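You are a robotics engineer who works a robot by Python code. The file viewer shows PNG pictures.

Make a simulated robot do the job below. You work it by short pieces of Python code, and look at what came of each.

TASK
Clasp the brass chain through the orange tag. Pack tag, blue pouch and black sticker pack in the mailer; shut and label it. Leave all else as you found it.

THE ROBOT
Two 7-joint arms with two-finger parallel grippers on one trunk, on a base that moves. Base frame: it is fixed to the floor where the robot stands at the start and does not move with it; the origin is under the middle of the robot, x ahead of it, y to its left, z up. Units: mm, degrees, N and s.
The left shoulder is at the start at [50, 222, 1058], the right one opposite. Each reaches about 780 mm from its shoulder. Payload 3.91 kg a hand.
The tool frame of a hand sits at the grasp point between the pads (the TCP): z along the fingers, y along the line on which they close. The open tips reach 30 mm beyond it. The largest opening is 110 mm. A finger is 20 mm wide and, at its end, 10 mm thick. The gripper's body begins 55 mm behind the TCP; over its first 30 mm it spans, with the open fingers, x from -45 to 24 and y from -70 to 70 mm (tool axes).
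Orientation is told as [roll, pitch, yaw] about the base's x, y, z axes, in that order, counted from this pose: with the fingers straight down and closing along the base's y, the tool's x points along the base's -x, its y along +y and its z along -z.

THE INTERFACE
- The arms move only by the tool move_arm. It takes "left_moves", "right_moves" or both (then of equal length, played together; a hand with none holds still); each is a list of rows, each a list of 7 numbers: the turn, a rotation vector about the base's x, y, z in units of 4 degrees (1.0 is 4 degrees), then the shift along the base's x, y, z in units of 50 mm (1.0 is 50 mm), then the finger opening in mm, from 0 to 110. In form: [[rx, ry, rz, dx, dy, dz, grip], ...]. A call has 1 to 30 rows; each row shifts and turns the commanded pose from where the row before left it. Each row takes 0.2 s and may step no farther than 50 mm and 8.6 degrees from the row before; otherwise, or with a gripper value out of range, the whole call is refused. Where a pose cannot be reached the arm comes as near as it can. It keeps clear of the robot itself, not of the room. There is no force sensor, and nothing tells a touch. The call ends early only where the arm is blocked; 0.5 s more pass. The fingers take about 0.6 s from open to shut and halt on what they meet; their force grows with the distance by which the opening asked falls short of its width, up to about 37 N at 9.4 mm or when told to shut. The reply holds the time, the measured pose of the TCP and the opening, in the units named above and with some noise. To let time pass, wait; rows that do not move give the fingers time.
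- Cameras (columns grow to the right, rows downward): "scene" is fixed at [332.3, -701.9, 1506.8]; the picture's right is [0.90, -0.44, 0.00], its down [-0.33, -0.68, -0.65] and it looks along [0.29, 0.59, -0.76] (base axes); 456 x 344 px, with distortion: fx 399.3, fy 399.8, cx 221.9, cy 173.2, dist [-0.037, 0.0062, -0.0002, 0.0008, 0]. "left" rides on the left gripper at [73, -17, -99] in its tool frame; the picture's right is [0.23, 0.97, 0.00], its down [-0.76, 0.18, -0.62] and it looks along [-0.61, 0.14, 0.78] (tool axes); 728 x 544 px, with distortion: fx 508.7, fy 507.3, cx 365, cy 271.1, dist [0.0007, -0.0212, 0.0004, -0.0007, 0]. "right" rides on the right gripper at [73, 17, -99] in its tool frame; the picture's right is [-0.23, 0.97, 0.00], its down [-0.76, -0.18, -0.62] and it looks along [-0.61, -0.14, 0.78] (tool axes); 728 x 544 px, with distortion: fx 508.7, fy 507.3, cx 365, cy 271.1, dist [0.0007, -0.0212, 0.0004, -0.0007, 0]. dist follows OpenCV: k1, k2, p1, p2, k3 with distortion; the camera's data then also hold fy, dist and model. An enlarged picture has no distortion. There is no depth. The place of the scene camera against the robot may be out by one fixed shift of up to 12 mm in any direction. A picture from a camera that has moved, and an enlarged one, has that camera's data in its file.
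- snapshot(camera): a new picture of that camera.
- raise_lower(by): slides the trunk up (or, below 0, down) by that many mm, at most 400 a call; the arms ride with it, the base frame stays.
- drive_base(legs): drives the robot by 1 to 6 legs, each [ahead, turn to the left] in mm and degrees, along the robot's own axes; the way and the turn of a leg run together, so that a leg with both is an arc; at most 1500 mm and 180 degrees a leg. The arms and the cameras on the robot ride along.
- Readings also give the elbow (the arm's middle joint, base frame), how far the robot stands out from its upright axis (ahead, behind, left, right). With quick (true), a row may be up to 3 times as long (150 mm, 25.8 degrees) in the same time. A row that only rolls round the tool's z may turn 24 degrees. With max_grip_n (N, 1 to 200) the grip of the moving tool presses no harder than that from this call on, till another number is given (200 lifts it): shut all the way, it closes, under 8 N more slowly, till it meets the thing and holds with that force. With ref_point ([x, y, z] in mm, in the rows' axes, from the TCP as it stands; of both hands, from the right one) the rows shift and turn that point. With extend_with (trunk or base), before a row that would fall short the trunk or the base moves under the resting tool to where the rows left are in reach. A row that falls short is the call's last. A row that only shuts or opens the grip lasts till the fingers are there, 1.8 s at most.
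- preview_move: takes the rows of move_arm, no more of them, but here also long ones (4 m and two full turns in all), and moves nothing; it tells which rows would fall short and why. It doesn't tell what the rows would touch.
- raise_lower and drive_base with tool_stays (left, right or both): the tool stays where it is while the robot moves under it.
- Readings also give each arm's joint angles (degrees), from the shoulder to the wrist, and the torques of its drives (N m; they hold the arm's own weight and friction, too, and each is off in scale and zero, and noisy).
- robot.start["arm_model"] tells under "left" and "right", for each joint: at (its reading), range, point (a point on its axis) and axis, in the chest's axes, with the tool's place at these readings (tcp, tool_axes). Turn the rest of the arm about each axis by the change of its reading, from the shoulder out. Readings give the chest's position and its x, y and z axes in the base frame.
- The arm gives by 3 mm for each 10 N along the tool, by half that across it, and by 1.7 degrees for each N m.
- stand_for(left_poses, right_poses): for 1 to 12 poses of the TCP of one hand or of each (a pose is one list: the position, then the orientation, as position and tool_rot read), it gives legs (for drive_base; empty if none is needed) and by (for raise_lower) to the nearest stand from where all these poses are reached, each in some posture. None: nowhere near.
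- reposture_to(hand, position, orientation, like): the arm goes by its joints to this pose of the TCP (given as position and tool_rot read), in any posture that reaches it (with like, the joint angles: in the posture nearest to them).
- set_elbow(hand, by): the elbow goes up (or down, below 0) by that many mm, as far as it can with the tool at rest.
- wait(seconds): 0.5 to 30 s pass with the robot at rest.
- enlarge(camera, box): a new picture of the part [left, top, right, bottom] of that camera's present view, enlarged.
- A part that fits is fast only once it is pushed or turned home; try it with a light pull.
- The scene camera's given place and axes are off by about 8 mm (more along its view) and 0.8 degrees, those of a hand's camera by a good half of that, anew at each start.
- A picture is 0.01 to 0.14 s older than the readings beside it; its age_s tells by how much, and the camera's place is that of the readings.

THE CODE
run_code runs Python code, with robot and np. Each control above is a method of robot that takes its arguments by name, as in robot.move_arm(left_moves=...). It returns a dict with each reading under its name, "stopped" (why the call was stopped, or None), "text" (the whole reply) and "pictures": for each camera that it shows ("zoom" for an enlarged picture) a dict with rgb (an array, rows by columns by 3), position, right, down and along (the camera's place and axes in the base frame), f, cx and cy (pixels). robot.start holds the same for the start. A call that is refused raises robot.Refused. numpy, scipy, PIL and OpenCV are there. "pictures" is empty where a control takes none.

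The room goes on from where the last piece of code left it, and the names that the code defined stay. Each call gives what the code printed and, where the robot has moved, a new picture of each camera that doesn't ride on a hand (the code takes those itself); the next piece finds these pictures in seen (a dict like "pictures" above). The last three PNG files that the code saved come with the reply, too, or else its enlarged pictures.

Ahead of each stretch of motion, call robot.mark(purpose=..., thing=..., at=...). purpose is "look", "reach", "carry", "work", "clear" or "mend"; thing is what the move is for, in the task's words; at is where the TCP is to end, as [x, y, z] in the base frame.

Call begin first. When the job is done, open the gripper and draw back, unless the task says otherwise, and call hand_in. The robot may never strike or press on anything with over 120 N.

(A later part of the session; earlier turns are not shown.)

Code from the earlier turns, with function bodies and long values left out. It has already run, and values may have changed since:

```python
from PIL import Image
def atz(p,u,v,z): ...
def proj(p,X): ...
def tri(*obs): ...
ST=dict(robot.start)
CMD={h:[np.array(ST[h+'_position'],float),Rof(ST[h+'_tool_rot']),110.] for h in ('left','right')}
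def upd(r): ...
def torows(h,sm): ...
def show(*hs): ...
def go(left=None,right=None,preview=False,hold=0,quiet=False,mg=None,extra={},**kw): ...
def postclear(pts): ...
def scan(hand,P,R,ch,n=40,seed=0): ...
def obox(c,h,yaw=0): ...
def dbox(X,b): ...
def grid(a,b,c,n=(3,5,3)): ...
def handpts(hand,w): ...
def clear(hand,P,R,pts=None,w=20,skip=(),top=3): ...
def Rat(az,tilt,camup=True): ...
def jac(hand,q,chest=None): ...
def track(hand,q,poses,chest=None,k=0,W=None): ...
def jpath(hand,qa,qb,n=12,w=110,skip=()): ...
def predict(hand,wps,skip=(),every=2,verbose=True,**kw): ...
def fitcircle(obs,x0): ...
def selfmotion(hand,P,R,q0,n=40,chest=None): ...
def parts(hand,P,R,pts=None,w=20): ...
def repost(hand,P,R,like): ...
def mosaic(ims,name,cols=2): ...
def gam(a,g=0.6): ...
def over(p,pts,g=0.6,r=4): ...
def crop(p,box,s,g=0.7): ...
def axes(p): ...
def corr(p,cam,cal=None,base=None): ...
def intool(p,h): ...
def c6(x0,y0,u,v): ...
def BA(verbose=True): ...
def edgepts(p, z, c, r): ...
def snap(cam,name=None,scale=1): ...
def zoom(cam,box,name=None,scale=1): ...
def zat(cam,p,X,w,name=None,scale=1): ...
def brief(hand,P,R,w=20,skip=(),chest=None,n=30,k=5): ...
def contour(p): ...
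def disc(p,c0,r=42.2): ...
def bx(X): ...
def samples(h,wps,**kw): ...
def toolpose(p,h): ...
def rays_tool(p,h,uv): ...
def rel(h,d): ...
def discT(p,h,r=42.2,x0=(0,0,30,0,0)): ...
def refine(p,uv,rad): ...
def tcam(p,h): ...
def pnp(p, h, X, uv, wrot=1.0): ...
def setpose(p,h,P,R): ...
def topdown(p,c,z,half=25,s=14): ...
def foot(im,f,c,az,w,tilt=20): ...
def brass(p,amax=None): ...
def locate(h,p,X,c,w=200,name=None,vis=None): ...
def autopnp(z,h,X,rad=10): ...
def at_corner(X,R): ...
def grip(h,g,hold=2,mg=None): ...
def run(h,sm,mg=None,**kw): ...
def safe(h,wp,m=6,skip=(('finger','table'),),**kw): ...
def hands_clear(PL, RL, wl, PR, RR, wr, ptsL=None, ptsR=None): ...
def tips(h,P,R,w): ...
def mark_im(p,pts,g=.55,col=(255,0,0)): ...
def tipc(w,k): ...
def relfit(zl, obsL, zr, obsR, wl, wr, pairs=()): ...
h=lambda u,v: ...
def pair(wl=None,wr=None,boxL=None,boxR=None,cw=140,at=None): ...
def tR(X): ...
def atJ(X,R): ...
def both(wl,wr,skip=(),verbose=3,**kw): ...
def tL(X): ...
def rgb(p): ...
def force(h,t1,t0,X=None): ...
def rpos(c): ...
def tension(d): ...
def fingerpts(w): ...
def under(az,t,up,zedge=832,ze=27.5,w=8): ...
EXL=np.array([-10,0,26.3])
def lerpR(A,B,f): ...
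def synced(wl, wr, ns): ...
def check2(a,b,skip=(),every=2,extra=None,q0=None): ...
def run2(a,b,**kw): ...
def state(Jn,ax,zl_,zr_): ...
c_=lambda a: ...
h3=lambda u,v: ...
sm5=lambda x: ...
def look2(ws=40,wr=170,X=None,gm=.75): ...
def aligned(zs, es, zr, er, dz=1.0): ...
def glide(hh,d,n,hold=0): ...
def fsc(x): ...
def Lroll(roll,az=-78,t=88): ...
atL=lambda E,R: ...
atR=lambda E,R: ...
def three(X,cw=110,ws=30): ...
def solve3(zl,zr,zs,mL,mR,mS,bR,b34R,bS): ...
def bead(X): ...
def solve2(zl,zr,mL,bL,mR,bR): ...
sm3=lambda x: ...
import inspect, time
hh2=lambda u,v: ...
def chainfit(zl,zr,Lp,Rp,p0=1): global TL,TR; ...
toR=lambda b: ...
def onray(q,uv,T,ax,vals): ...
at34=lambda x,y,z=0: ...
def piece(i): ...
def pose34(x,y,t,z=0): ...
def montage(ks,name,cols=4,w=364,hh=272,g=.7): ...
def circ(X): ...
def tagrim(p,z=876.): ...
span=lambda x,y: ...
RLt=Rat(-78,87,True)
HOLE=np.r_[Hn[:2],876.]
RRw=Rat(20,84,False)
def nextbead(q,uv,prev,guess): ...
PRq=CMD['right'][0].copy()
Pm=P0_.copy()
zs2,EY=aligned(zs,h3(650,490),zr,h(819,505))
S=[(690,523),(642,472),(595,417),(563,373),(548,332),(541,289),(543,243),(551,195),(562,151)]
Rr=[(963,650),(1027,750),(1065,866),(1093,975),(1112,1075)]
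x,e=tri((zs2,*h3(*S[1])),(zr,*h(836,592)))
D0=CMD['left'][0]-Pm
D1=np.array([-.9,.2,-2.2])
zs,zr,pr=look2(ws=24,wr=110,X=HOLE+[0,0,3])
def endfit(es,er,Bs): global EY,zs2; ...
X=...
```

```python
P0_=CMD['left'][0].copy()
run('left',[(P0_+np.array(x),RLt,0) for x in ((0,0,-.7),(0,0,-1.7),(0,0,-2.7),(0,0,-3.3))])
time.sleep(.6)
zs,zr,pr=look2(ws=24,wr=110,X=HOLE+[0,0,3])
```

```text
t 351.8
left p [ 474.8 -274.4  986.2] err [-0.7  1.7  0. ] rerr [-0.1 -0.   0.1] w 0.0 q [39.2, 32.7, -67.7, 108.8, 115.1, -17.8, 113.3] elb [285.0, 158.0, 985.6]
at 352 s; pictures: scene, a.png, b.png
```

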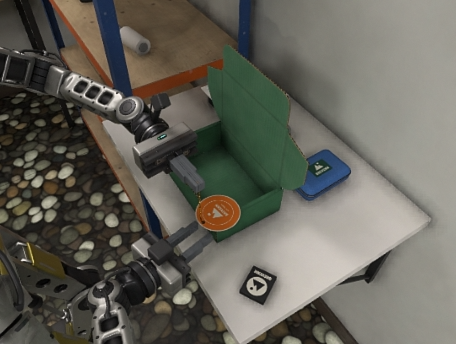

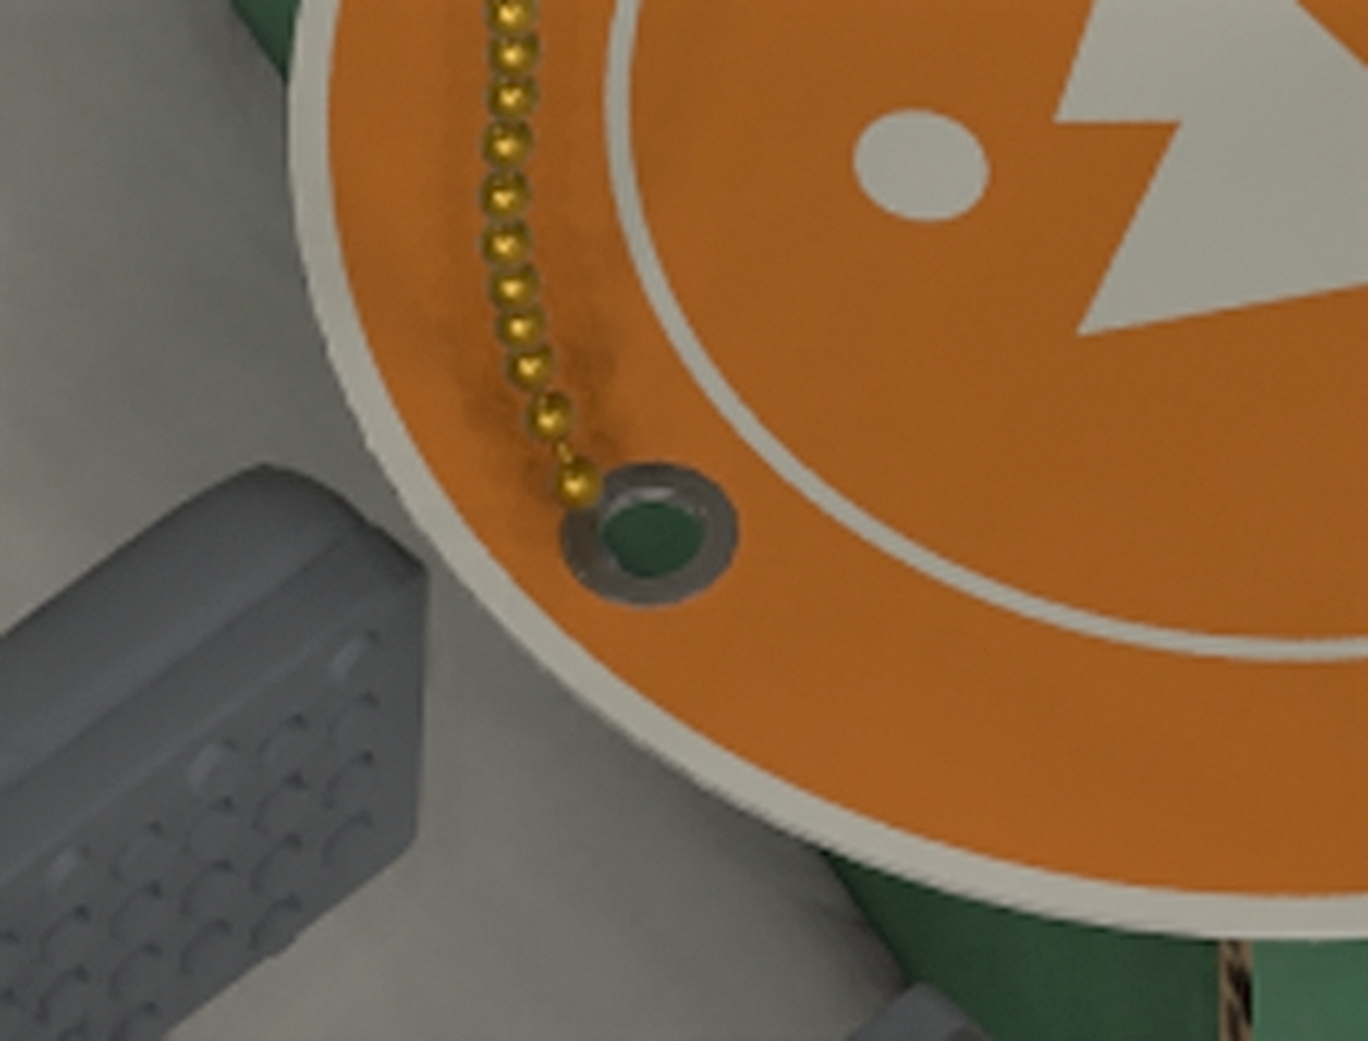

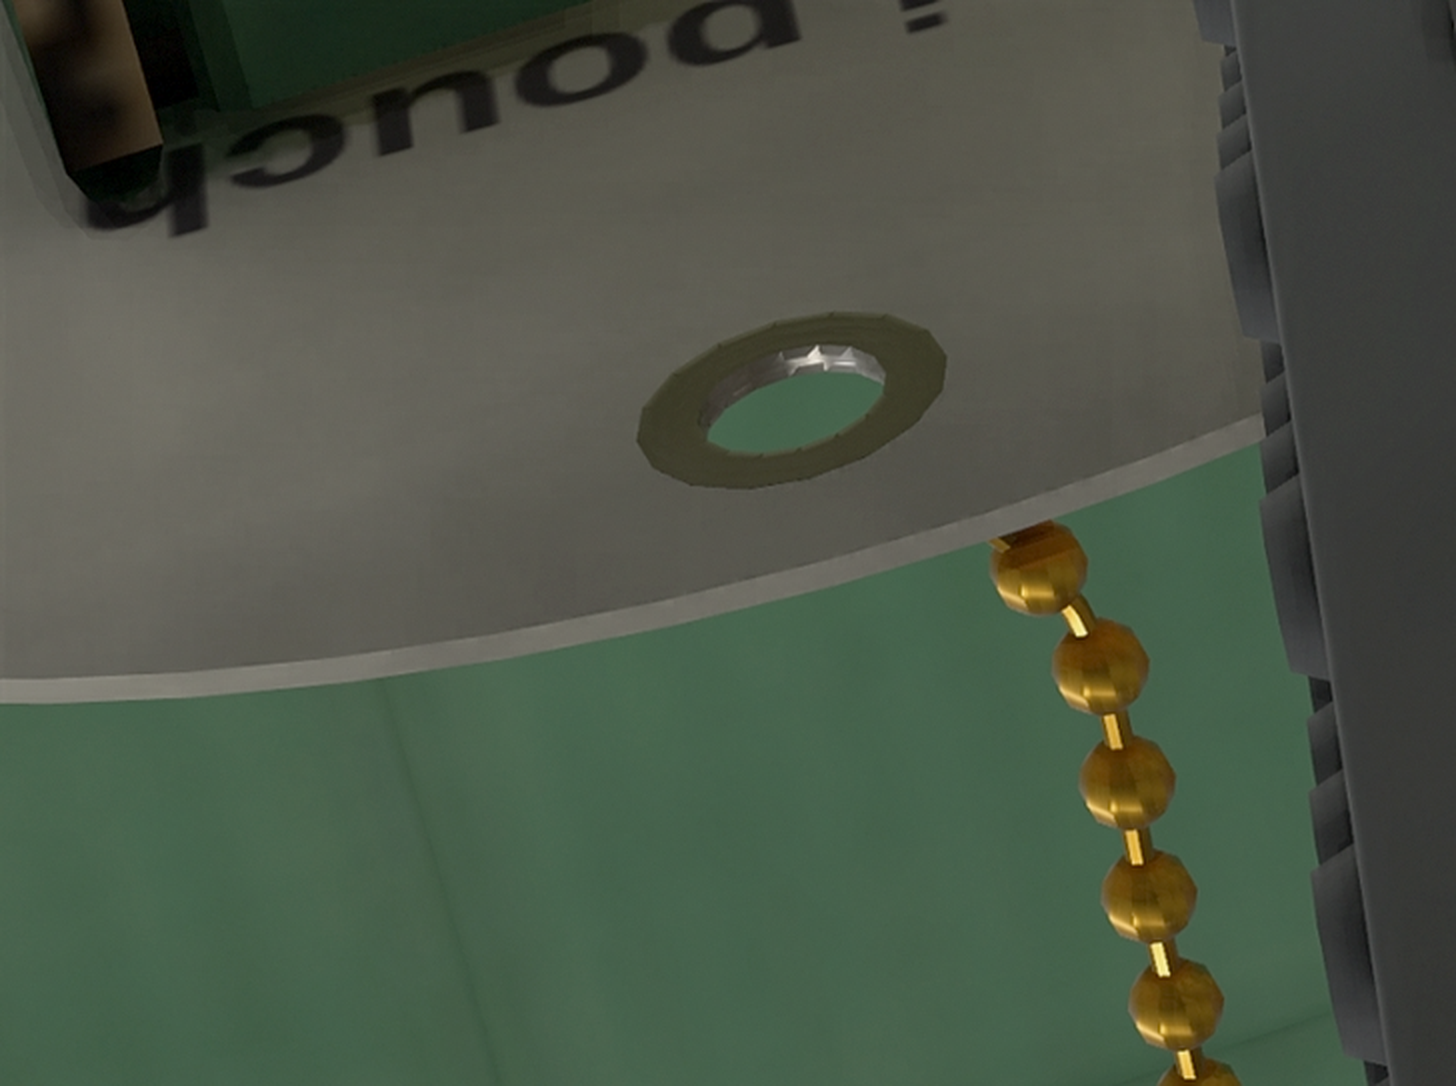

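```python
Xo=X.copy()
X=endfit((650,534),(792,400),[((549,415),(1038,568)),((529,365),(1100,667)),((520,326),(1127,780)),((512,287),(1148,895))])
print(X-Xo[1:5]);b,s_=nextbead(zs2,h3(577,483),X[0]+EY,Xo[0]-Xo[1]);print('35',b-EY,b-EY-X[0])
print(ST['chest position'],ST['trunk travel left (down, up)'],ST['robot x, y, heading'])
```

```text
[[-2.42  4.35  4.42]
 [-2.88  5.13  7.38]
 [-3.19  5.06 10.5 ]
 [-3.47  4.87 13.71]] [np.float64(0.13), np.float64(0.1), np.float64(0.09), np.float64(0.11)] [3.09 3.14 3.23]
tip [-2.   3.6  1.5] hook 17.0 az -59.0
[[-1.9  0.4 -3.3]
 [-1.9  0.4 -3.4]
 [-1.9  0.4 -3.4]
 [-1.9  0.4 -3.4]]
35 [-2.2  2.4  1.9] [ 0.2 -1.9 -2.5]
[94.1, -225.4, 1185.0] [-428.0, 54.0] [87.8, -225.0, 4.3]
at 352 s; pictures: none, as the robot has not moved
```

```python
q=np.array(ST['left_joint angles']);p_,R_,Jm=jac('left',q)
Ji=np.linalg.pinv(Jm)
with np.printoptions(precision=3,suppress=True):
    for d in ((0,0,-1),(1,0,0),(0,-1,0),(1,-1,0),(1,-1,-.5),(0,-1,-1.3)):
        print(d,Ji@np.r_[d,0,0,0])
    print('mm per 0.1 deg',(Jm[:3]*.1).T)
print(ST['left_joint torques'])
```

```text
(0, 0, -1) [-0.229 -0.074  0.136 -0.129  0.082 -0.127 -0.287]
(1, 0, 0) [-0.002 -0.111  0.141 -0.209  0.114 -0.178 -0.115]
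(0, -1, 0) [ 0.133 -0.135 -0.181 -0.06  -0.129  0.154  0.15 ]
(1, -1, 0) [ 0.131 -0.245 -0.039 -0.27  -0.015 -0.025  0.035]
(1, -1, -0.5) [ 0.016 -0.282  0.028 -0.334  0.026 -0.088 -0.109]
(0, -1, -1.3) [-0.165 -0.231 -0.004 -0.227 -0.022 -0.011 -0.223]
mm per 0.1 deg [[ 0.348  0.027  0.57 ]
 [ 0.282  0.654 -0.406]
 [ 0.514  0.226  0.587]
 [-0.559 -0.249  0.544]
 [-0.038 -0.013  0.093]
 [ 0.299  0.057  0.131]
 [-0.    -0.    -0.   ]]
[9.46, -0.41, 6.54, 4.0, 0.27, 0.23, -0.21]
at 352 s; pictures: none, as the robot has not moved
```

```python
P0_=CMD['left'][0].copy();d=np.array([2.2,-2.1,-1.5])
run('left',[(P0_+d*f,RLt,0) for f in (.15,.4,.65,.87,1)])
time.sleep(.6)
zs,zr,pr=look2(ws=24,wr=110,X=HOLE+[0,0,3])
```

```text
t 353.0
left p [ 478.  -278.5  984.1] err [ 0.3 -0.3 -0.6] rerr [-0.1 -0.   0. ] w 0.0 q [39.0, 31.9, -67.4, 107.9, 115.2, -18.1, 112.8] elb [287.0, 157.1, 986.4]
at 353 s; pictures: scene, a.png, b.png
```

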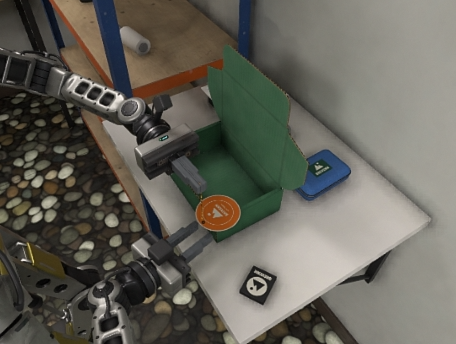

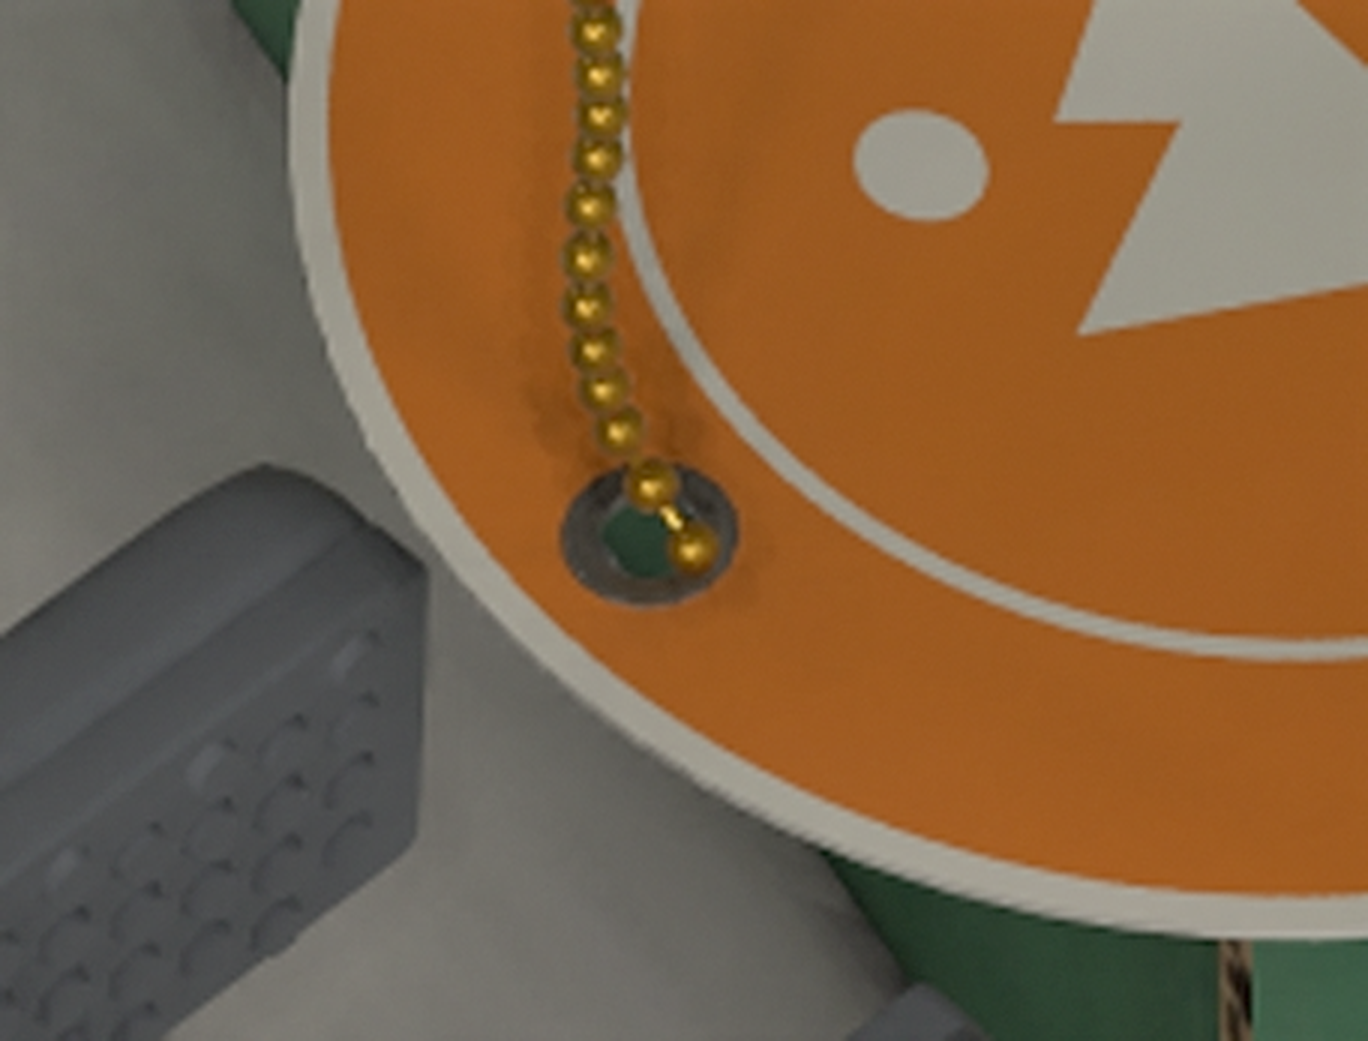

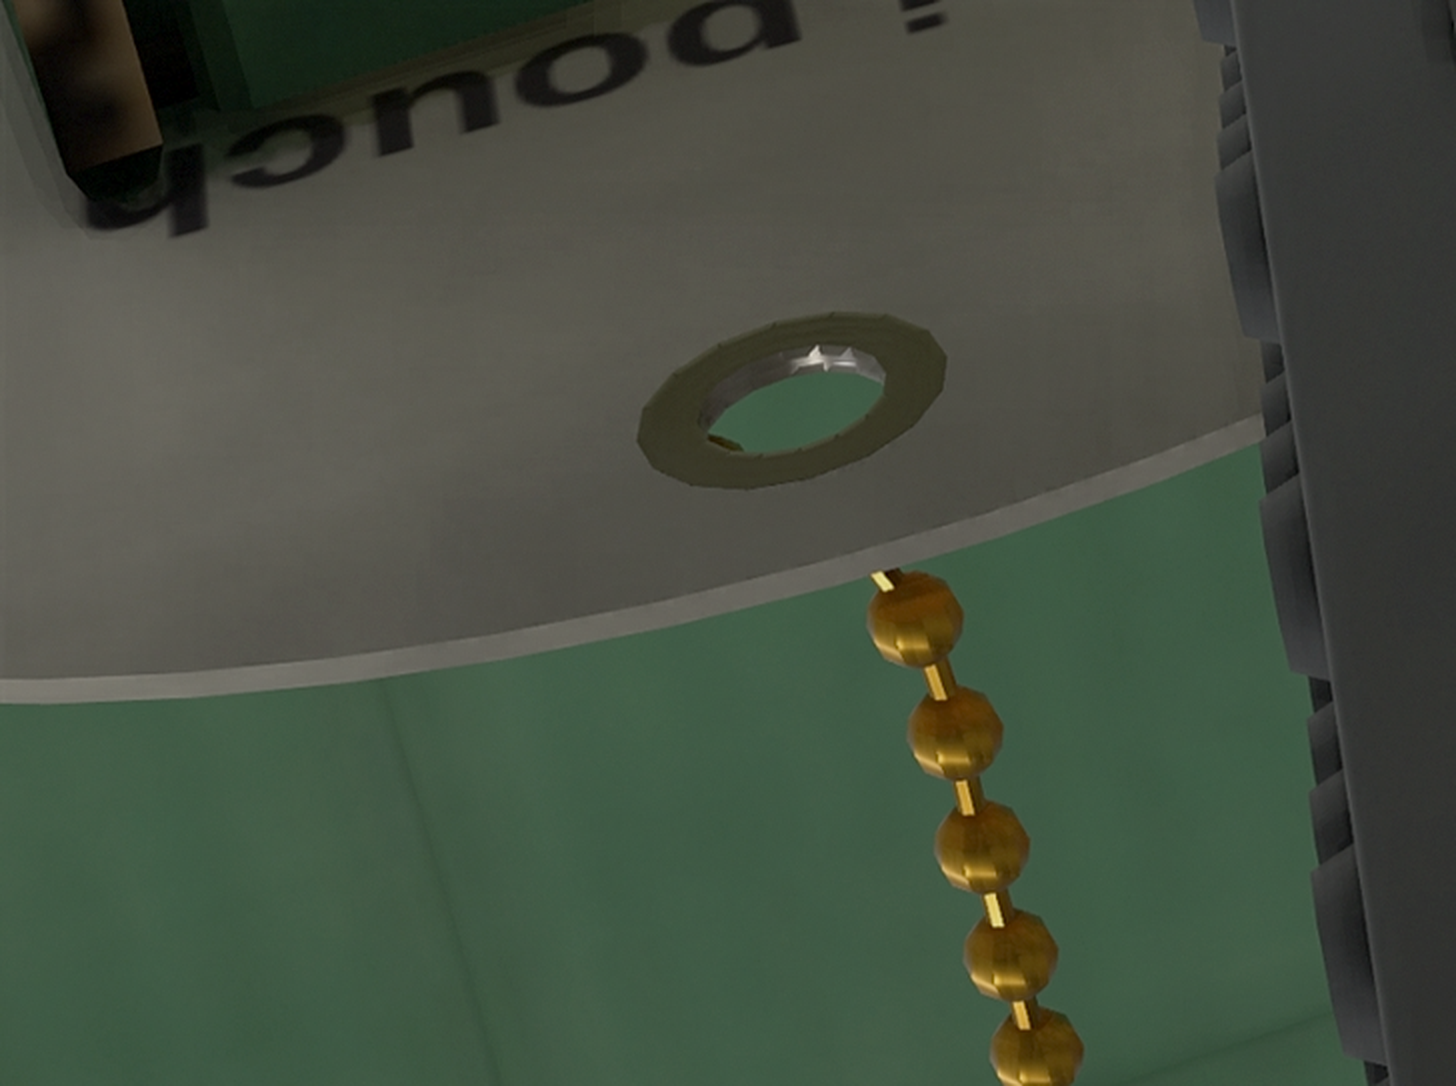

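```python
Xp=X.copy()
X=endfit((650,534),(792,400),[((692,549),(712,480)),((619,431),(915,620)),((604,388),(955,733)),((594,349),(982,846)),((588,305),(1010,955))])
print(X[1:4]-Xp[1:4]);b,s_=nextbead(zs2,h3(652,483),X[1]+EY,np.array([.5,-.9,-3]));print('34',b-EY,X[0]-(b-EY),np.linalg.norm(X[0]-(b-EY)))
```

```text
[[ 1.07 -2.08  0.92]
 [-0.45  1.56  5.74]
 [-0.91  1.75  8.9 ]
 [-1.27  1.65 12.05]
 [-1.4   1.64 15.3 ]] [np.float64(0.04), np.float64(0.06), np.float64(0.07), np.float64(0.09), np.float64(0.09)] [6.23 3.2  3.17 3.26]
tip [ 1.8 -3.9 -1.5] hook 39.0 az -67.0
[[ 2.4 -3.6 -1.6]
 [ 2.3 -3.3 -1.6]
 [ 2.2 -3.2 -1.7]]
34 [0.4 0.4 2.9] [ 0.7 -2.5 -2. ] 3.2902525010624504
at 353 s; pictures: none, as the robot has not moved
```

```python
P0_=CMD['left'][0].copy();b35now=EY+np.array([0,-.9,.3])
TR=toolpose(zr,'right');Xd=TR[0]+TR[1]@np.array([3.5,-1.0,16.])
D=Xd-b35now;print(D);n=14;sm=[]
for i in range(1,n+1):
    f=sm5((i-.5)/8.5);z=4*sm3(i/3)+(D[2]-4)*sm3((i-6)/(n-6))
    sm.append((P0_+np.r_[D[:2]*f,z],RLt,0))
robot.mark(purpose='mend',thing='brass chain ball end',at=[float(x) for x in P0_+D])
run('left',sm)
time.sleep(.8)
zs,zr,pr=look2(ws=36,wr=150,X=Xd+[0,0,6]);zs_a,zr_a=zs,zr
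Image.fromarray(np.uint8(255*(zr['rgb']/255.)**.75)).resize((1456,1086),Image.LANCZOS).save('c.png')
run('right',[(PRq,RRw,16),(PRq,RRw,8),(PRq,RRw,8)])
zs,zr,pr=look2(ws=36,wr=150,X=Xd+[0,0,6])
```

```text
[-14.   -7.3 -26.8]
t 356.5
left p [ 465.8 -283.6  957.4] err [ 2.1  1.9 -0.4] rerr [-0.1 -0.   0.1] w 0.0 q [34.3, 30.4, -67.5, 106.2, 116.8, -17.9, 106.0] elb [273.2, 144.7, 969.2]
t 359.9
right p [ 454.  -313.8  854.9] err [ 0.1 -0.   1.5] rerr [-0.1 -0.   0.1] w 9.1 q [20.4, 48.0, -89.1, 117.4, -69.8, -65.3, 108.1] elb [251.1, -645.9, 986.7]
at 360 s; pictures: scene, c.png, a.png, b.png
```

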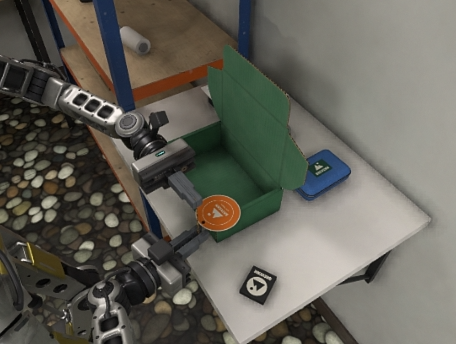

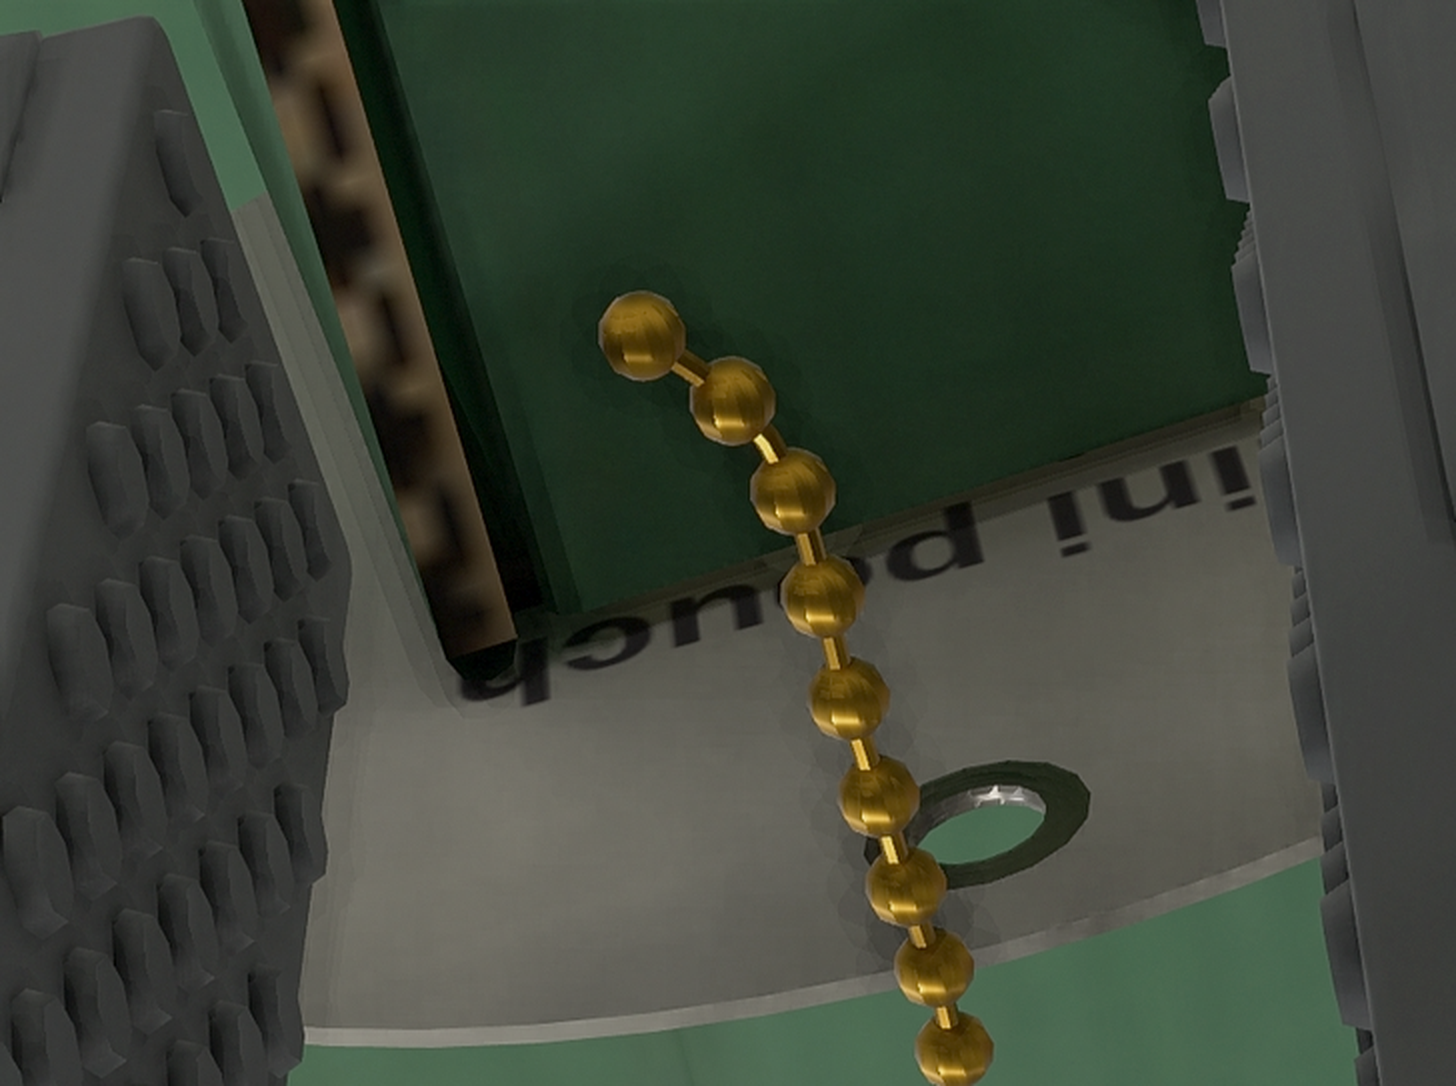

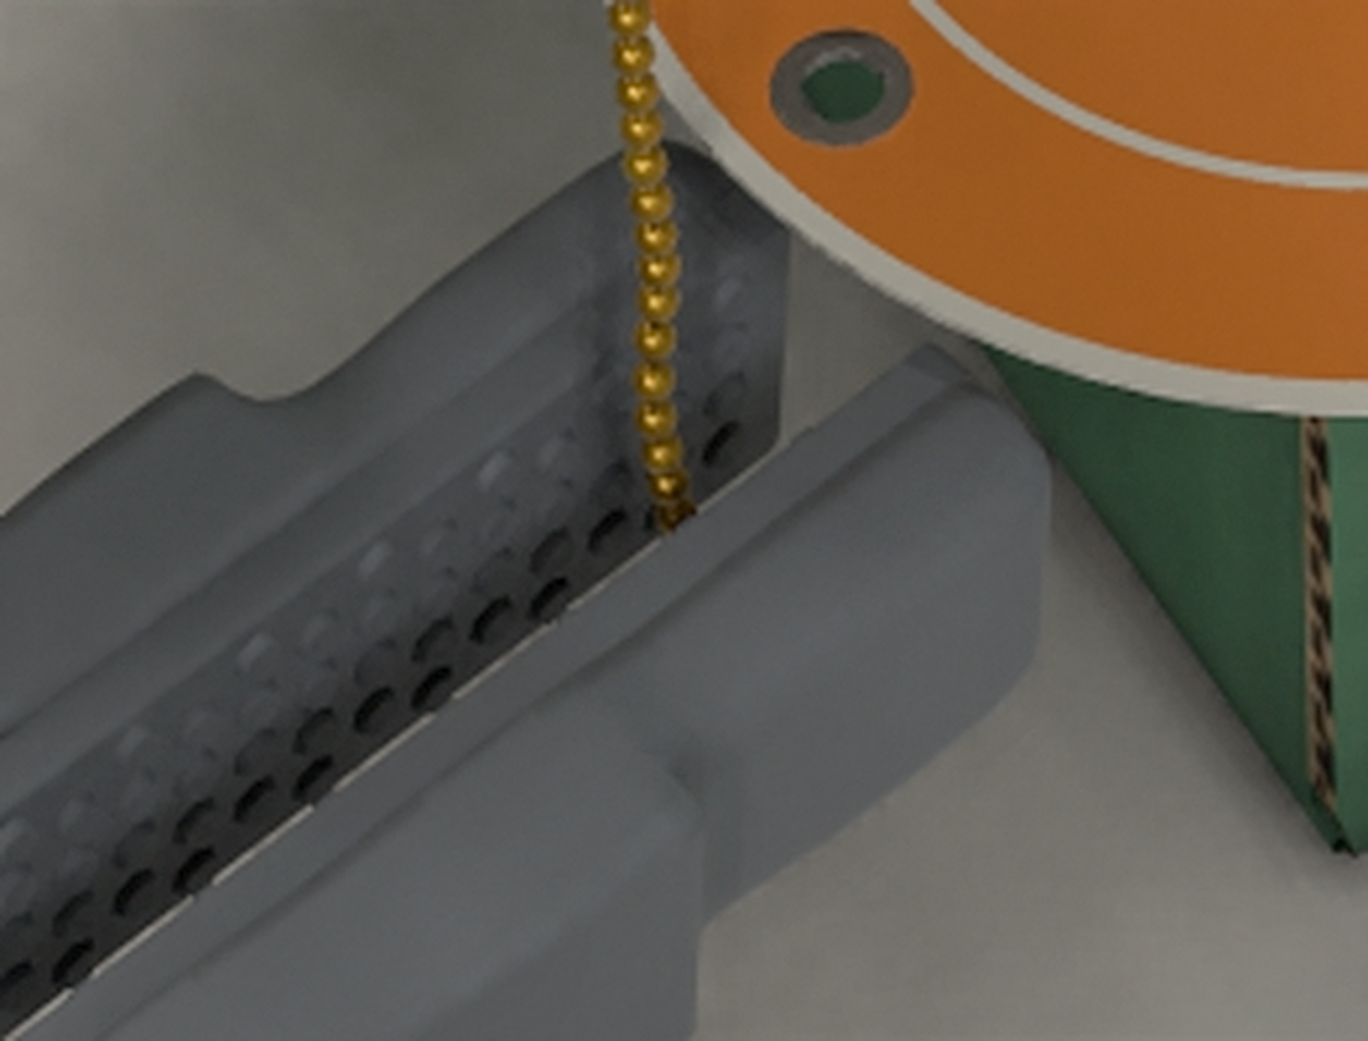

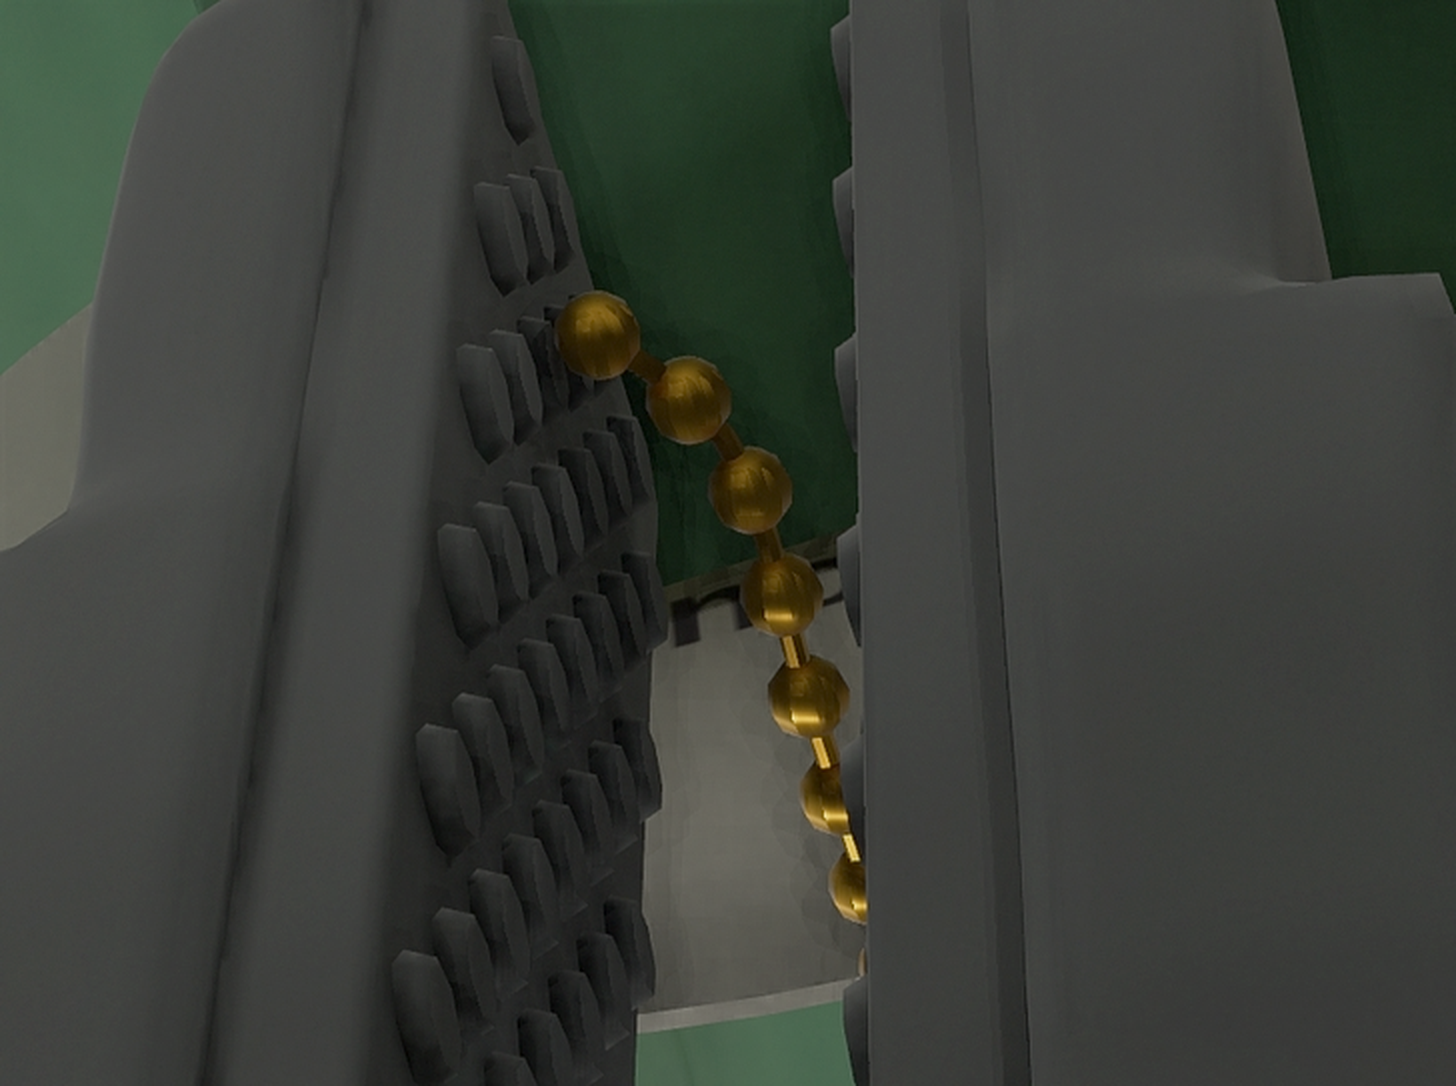

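```python
TR=toolpose(zr,'right');qr=setpose(zr,'right',*TR);TRa=toolpose(zr_a,'right');qa_=setpose(zr_a,'right',*TRa)
print(zr['cx'],zr['cy'],zr_a['cx'],zr_a['cy'],ST['right_width'])
for nm,ua,ub in (('35',(642,335),(598,335)),('34',(733,401),(689,401)),('33',(792,490),(751,490)),('32',(822,595),(782,595)),('31',(849,698),(809,698))):
    print(nm,'before',onray(qa_,ua,TRa,2,(15,16.5,18)),'after',onray(qr,ub,TR,2,(16.5,)))
w_=robot.wait if False else None
# pad corner for the true opening
for w in (8,9): print(w,proj(qr,TR[0]+TR[1]@np.array([-9.73,-w/2-.89,30]))*2+.5)
```

```text
407.2 518.8 407.2 518.8 9.1
35 before [array([ 4.5, -1.6, 15. ]), array([ 3.7, -1.9, 16.5]), array([ 2.8, -2.1, 18. ])] after [array([ 4. , -3. , 16.5])]
34 before [array([ 2. ,  0.2, 15. ]), array([ 1.1,  0. , 16.5]), array([ 0.2, -0.2, 18. ])] after [array([ 1.4, -1.2, 16.5])]
33 before [array([-1.1,  1.1, 15. ]), array([-2. ,  0.9, 16.5]), array([-2.9,  0.7, 18. ])] after [array([-1.7, -0.2, 16.5])]
32 before [array([-4.6,  1.1, 15. ]), array([-5.6,  0.9, 16.5]), array([-6.5,  0.7, 18. ])] after [array([-5.3, -0.2, 16.5])]
31 before [array([-8.1,  1.1, 15. ]), array([-9.1,  0.8, 16.5]), array([-10.2,   0.6,  18. ])] after [array([-8.9, -0.3, 16.5])]
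8 [668.9 498.5]
9 [653.2 501.7]
at 360 s; pictures: none, as the robot has not moved
```

```python
def beadx(z):
    a=z['rgb'].astype(float);m=((a[...,0]-a[...,2])>.55*a[...,0])&(a[...,0]>28)&(a[...,1]>.45*a[...,0])
    m[:120]=0;m[330:]=0;m[:,:200]=0;m[:,500:]=0
    ys,xs=np.nonzero(m);return xs.mean(),ys.mean(),len(xs)
box=None;ims=[]
for w_ in (0,.6,.65,.55):
    if w_: upd(robot.wait(seconds=w_))
    z=zat('right',pr,Xd+[0,0,6],150);print(ST['t'],np.round(beadx(z),1),ST['left_position'],ST['right_width']);ims.append(np.uint8(255*(z['rgb']/255.)**.7))
M=Image.new('RGB',(1456,1088))
for i,a in enumerate(ims): M.paste(Image.fromarray(a),((i%2)*728,(i//2)*544))
M.save('a.png')
```

```text
359.9 [ 356.5  231.  4411. ] [466.0, -283.5, 957.6] 9.1
360.5 [ 356.2  231.8 3784. ] [466.0, -283.5, 957.6] 9.1
361.2 [ 361.3  229.  4201. ] [466.0, -283.5, 957.5] 9.1
361.8 [ 358.7  229.  4269. ] [466.0, -283.5, 957.6] 9.1
at 362 s; pictures: scene, a.png
```

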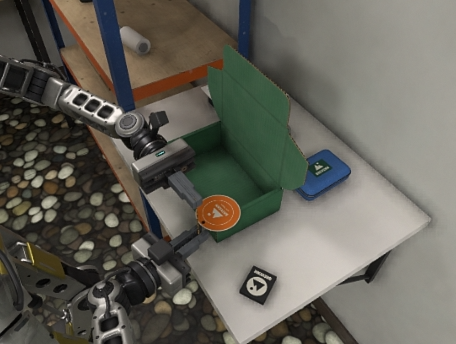

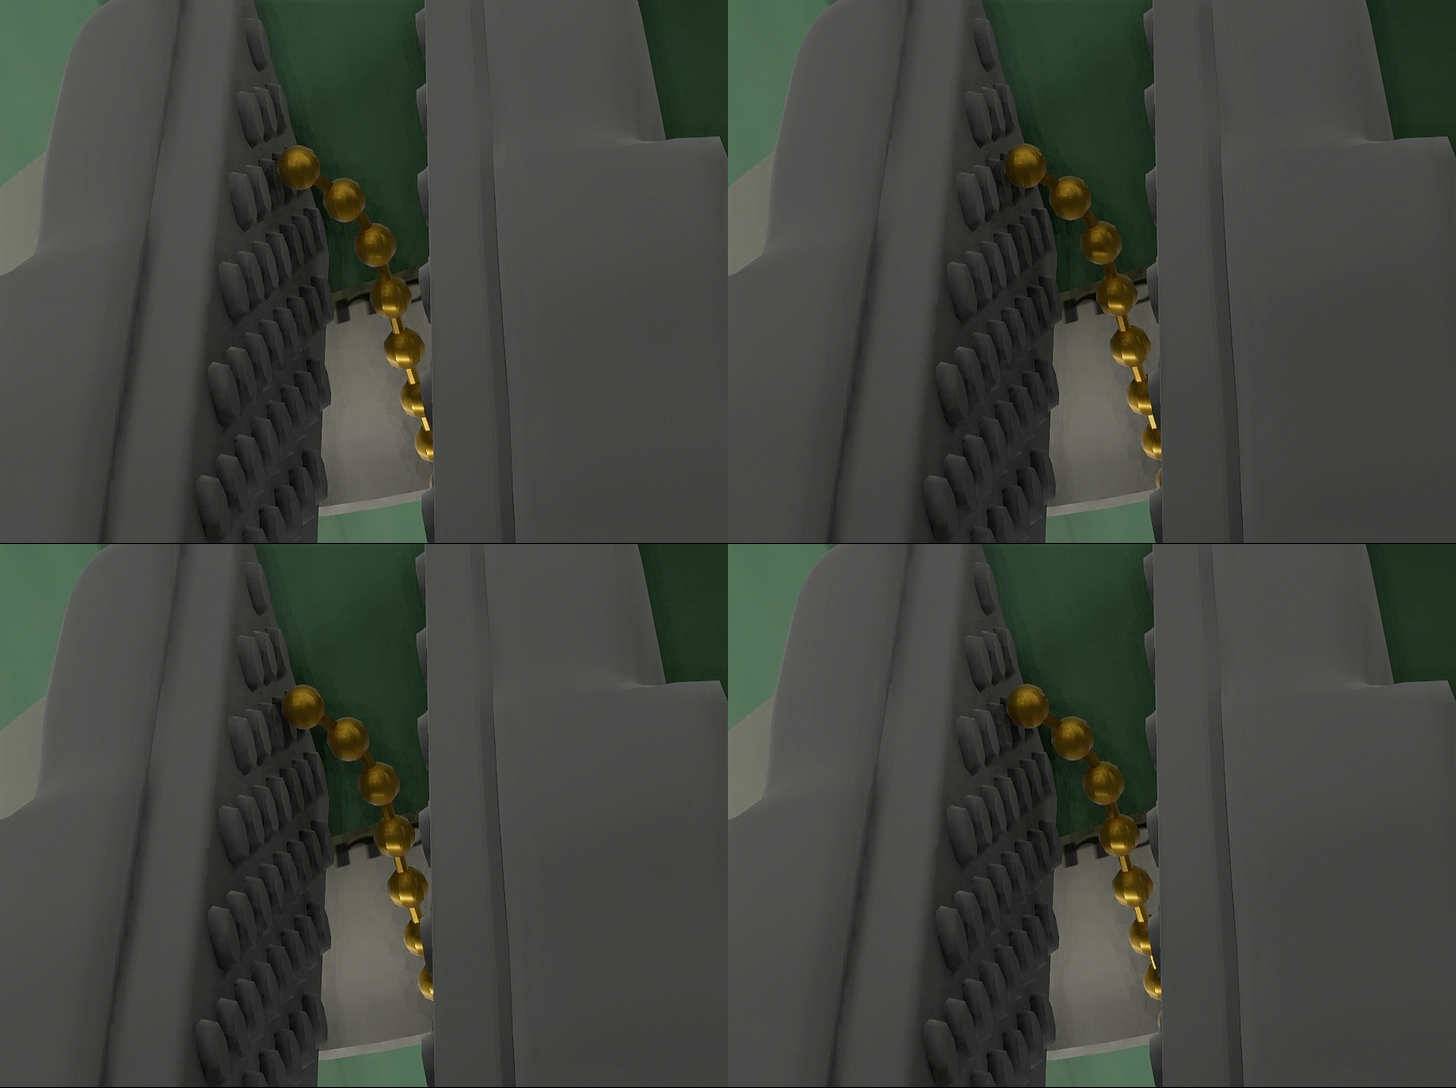

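```python
run('right',[(PRq,RRw,2.22),(PRq,RRw,2.22),(PRq,RRw,2.22)])
tqL0=np.array(ST['left_joint torques']);tqR0=np.array(ST['right_joint torques'])
P0_=CMD['left'][0].copy();ey=RRw[:,1];L0=(P0_+RLt@EXL)[2]-862.5;print(L0)
def lean(s,dl): return P0_+ey*s+[0,0,np.sqrt((L0+dl)**2-s*s)-L0]
run('left',[(lean(s,dl),RLt,0) for s,dl in ((4,.3),(11,1),(18,2),(22,4),(23,7),(23,10),(23,12.5),(23,14),(23,14))])
print('force L',force('left',ST['left_joint torques'],tqL0),'R',force('right',ST['right_joint torques'],tqR0))
zs,zr,pr=look2(ws=36,wr=150,X=Xd+[0,0,12])
```

```text
t 362.8
right p [ 454.  -313.8  854.9] err [ 0.1 -0.   1.5] rerr [-0.1 -0.   0.2] w 2.2 q [20.4, 48.0, -89.1, 117.4, -69.8, -65.3, 108.1] elb [251.1, -645.9, 986.7]
83.9860697111867
t 364.7
left p [ 456.  -263.   969.1] err [ 0.2  0.9 -0. ] rerr [-0.1 -0.   0.1] w 0.0 q [33.7, 35.1, -66.1, 111.0, 117.3, -18.3, 107.2] elb [258.3, 166.3, 979.9]
force L [-3.3  5.6  1.4] R [ 0.4  0.8 -2. ]
at 365 s; pictures: scene, a.png, b.png
```

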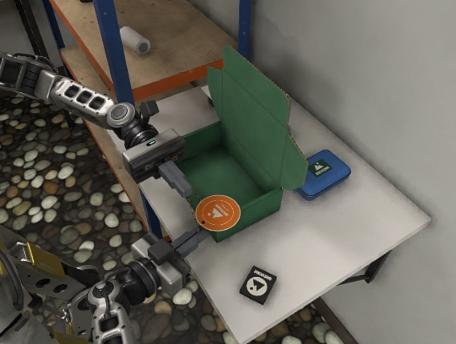

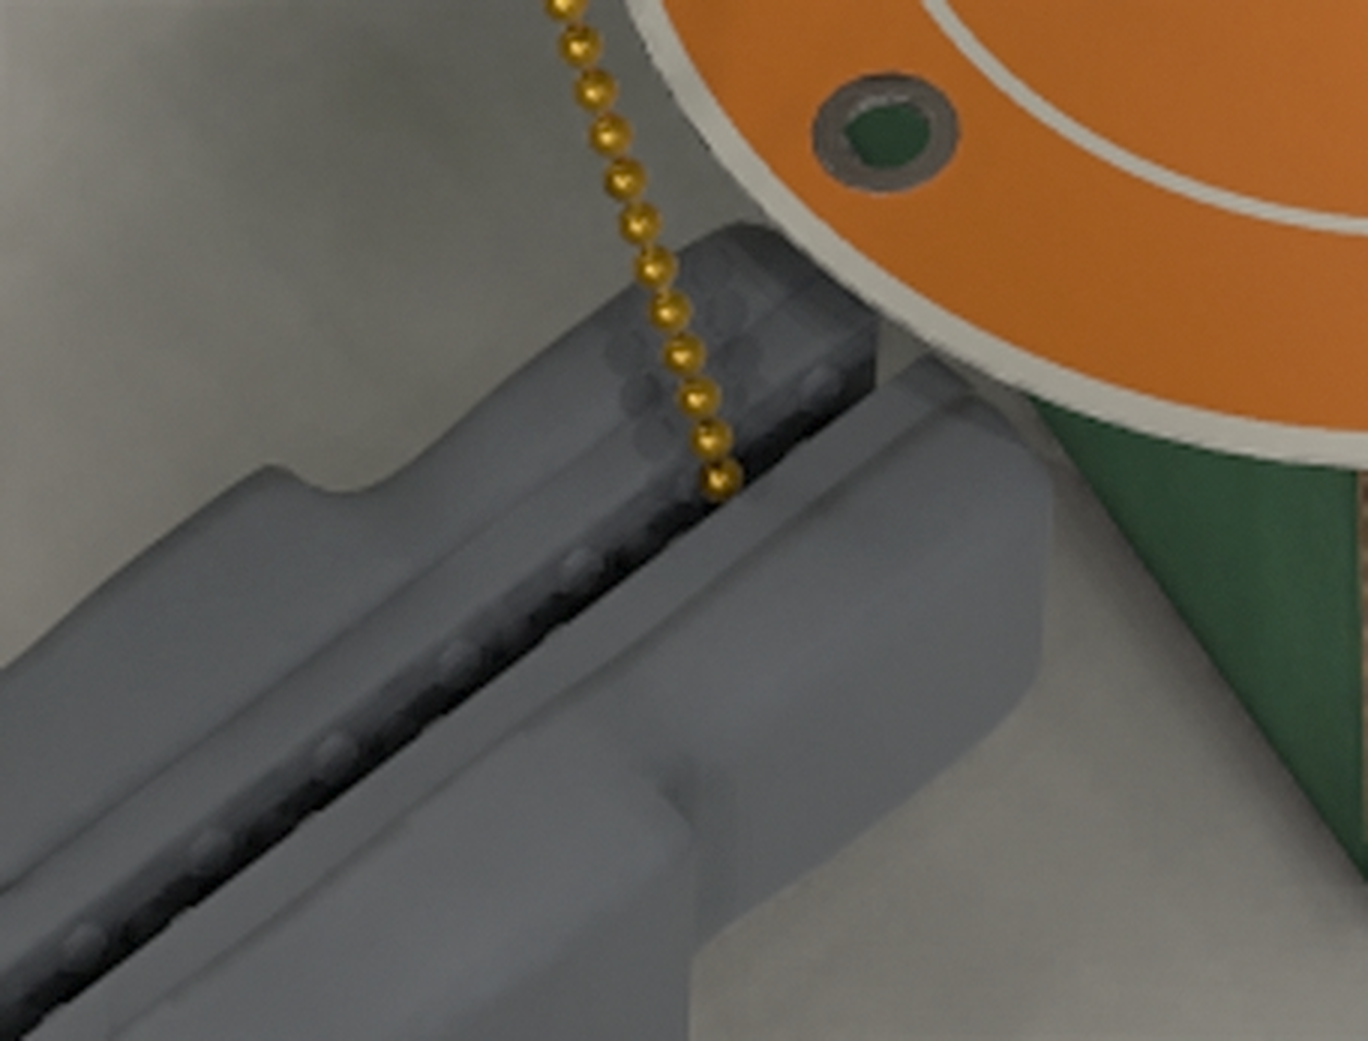

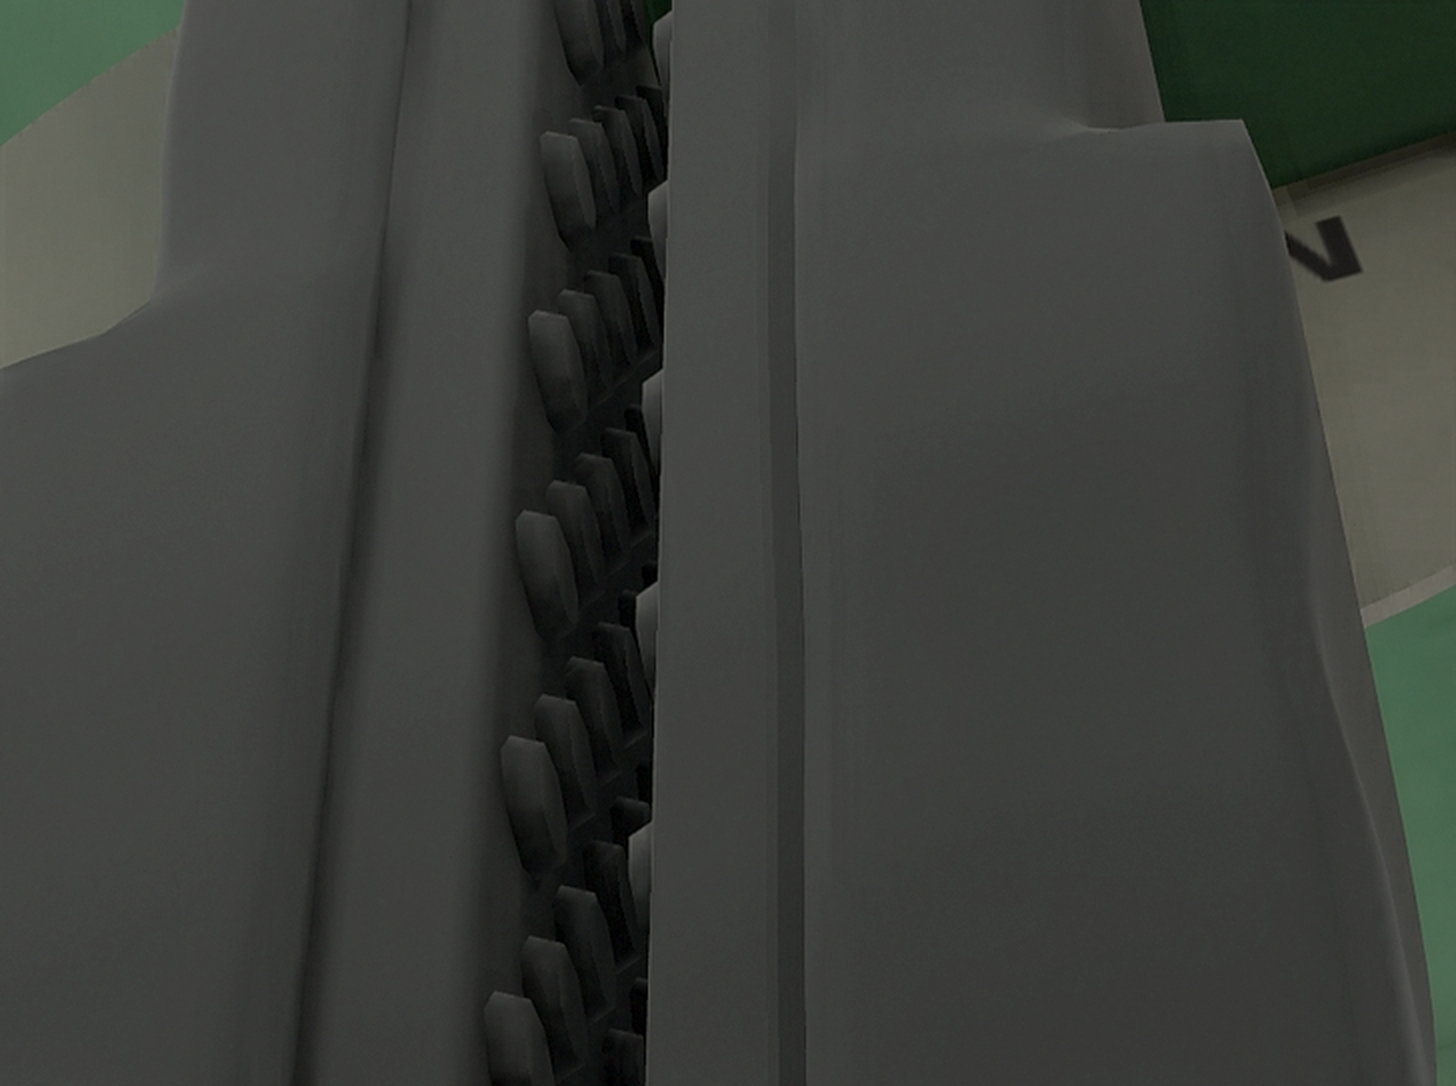

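```python
run('left',[(lean(s,dl),RLt,0) for s,dl in ((22,12.5),(18,12),(12,12),(6,12),(1.5,12),(0,12),(0,12))])
run('right',[(PRq,RRw,7),(PRq,RRw,28)])
upd(robot.wait(seconds=2.0))
zs,zr,pr=look2(ws=36,wr=150,X=Xd+[0,0,15])
```

```text
t 366.2
left p [ 464.1 -284.3  968.2] err [ 0.4  1.2 -1.6] rerr [-0.2 -0.   0. ] w 0.0 q [36.7, 31.4, -69.0, 108.2, 115.3, -16.3, 109.8] elb [277.8, 151.4, 977.4]
t 367.0
right p [ 454.  -313.8  854.9] err [ 0.1 -0.   1.5] rerr [-0.1 -0.   0.2] w 28.3 q [20.4, 48.0, -89.1, 117.4, -69.8, -65.3, 108.1] elb [251.1, -645.9, 986.7]
at 369 s; pictures: scene, a.png, b.png
```

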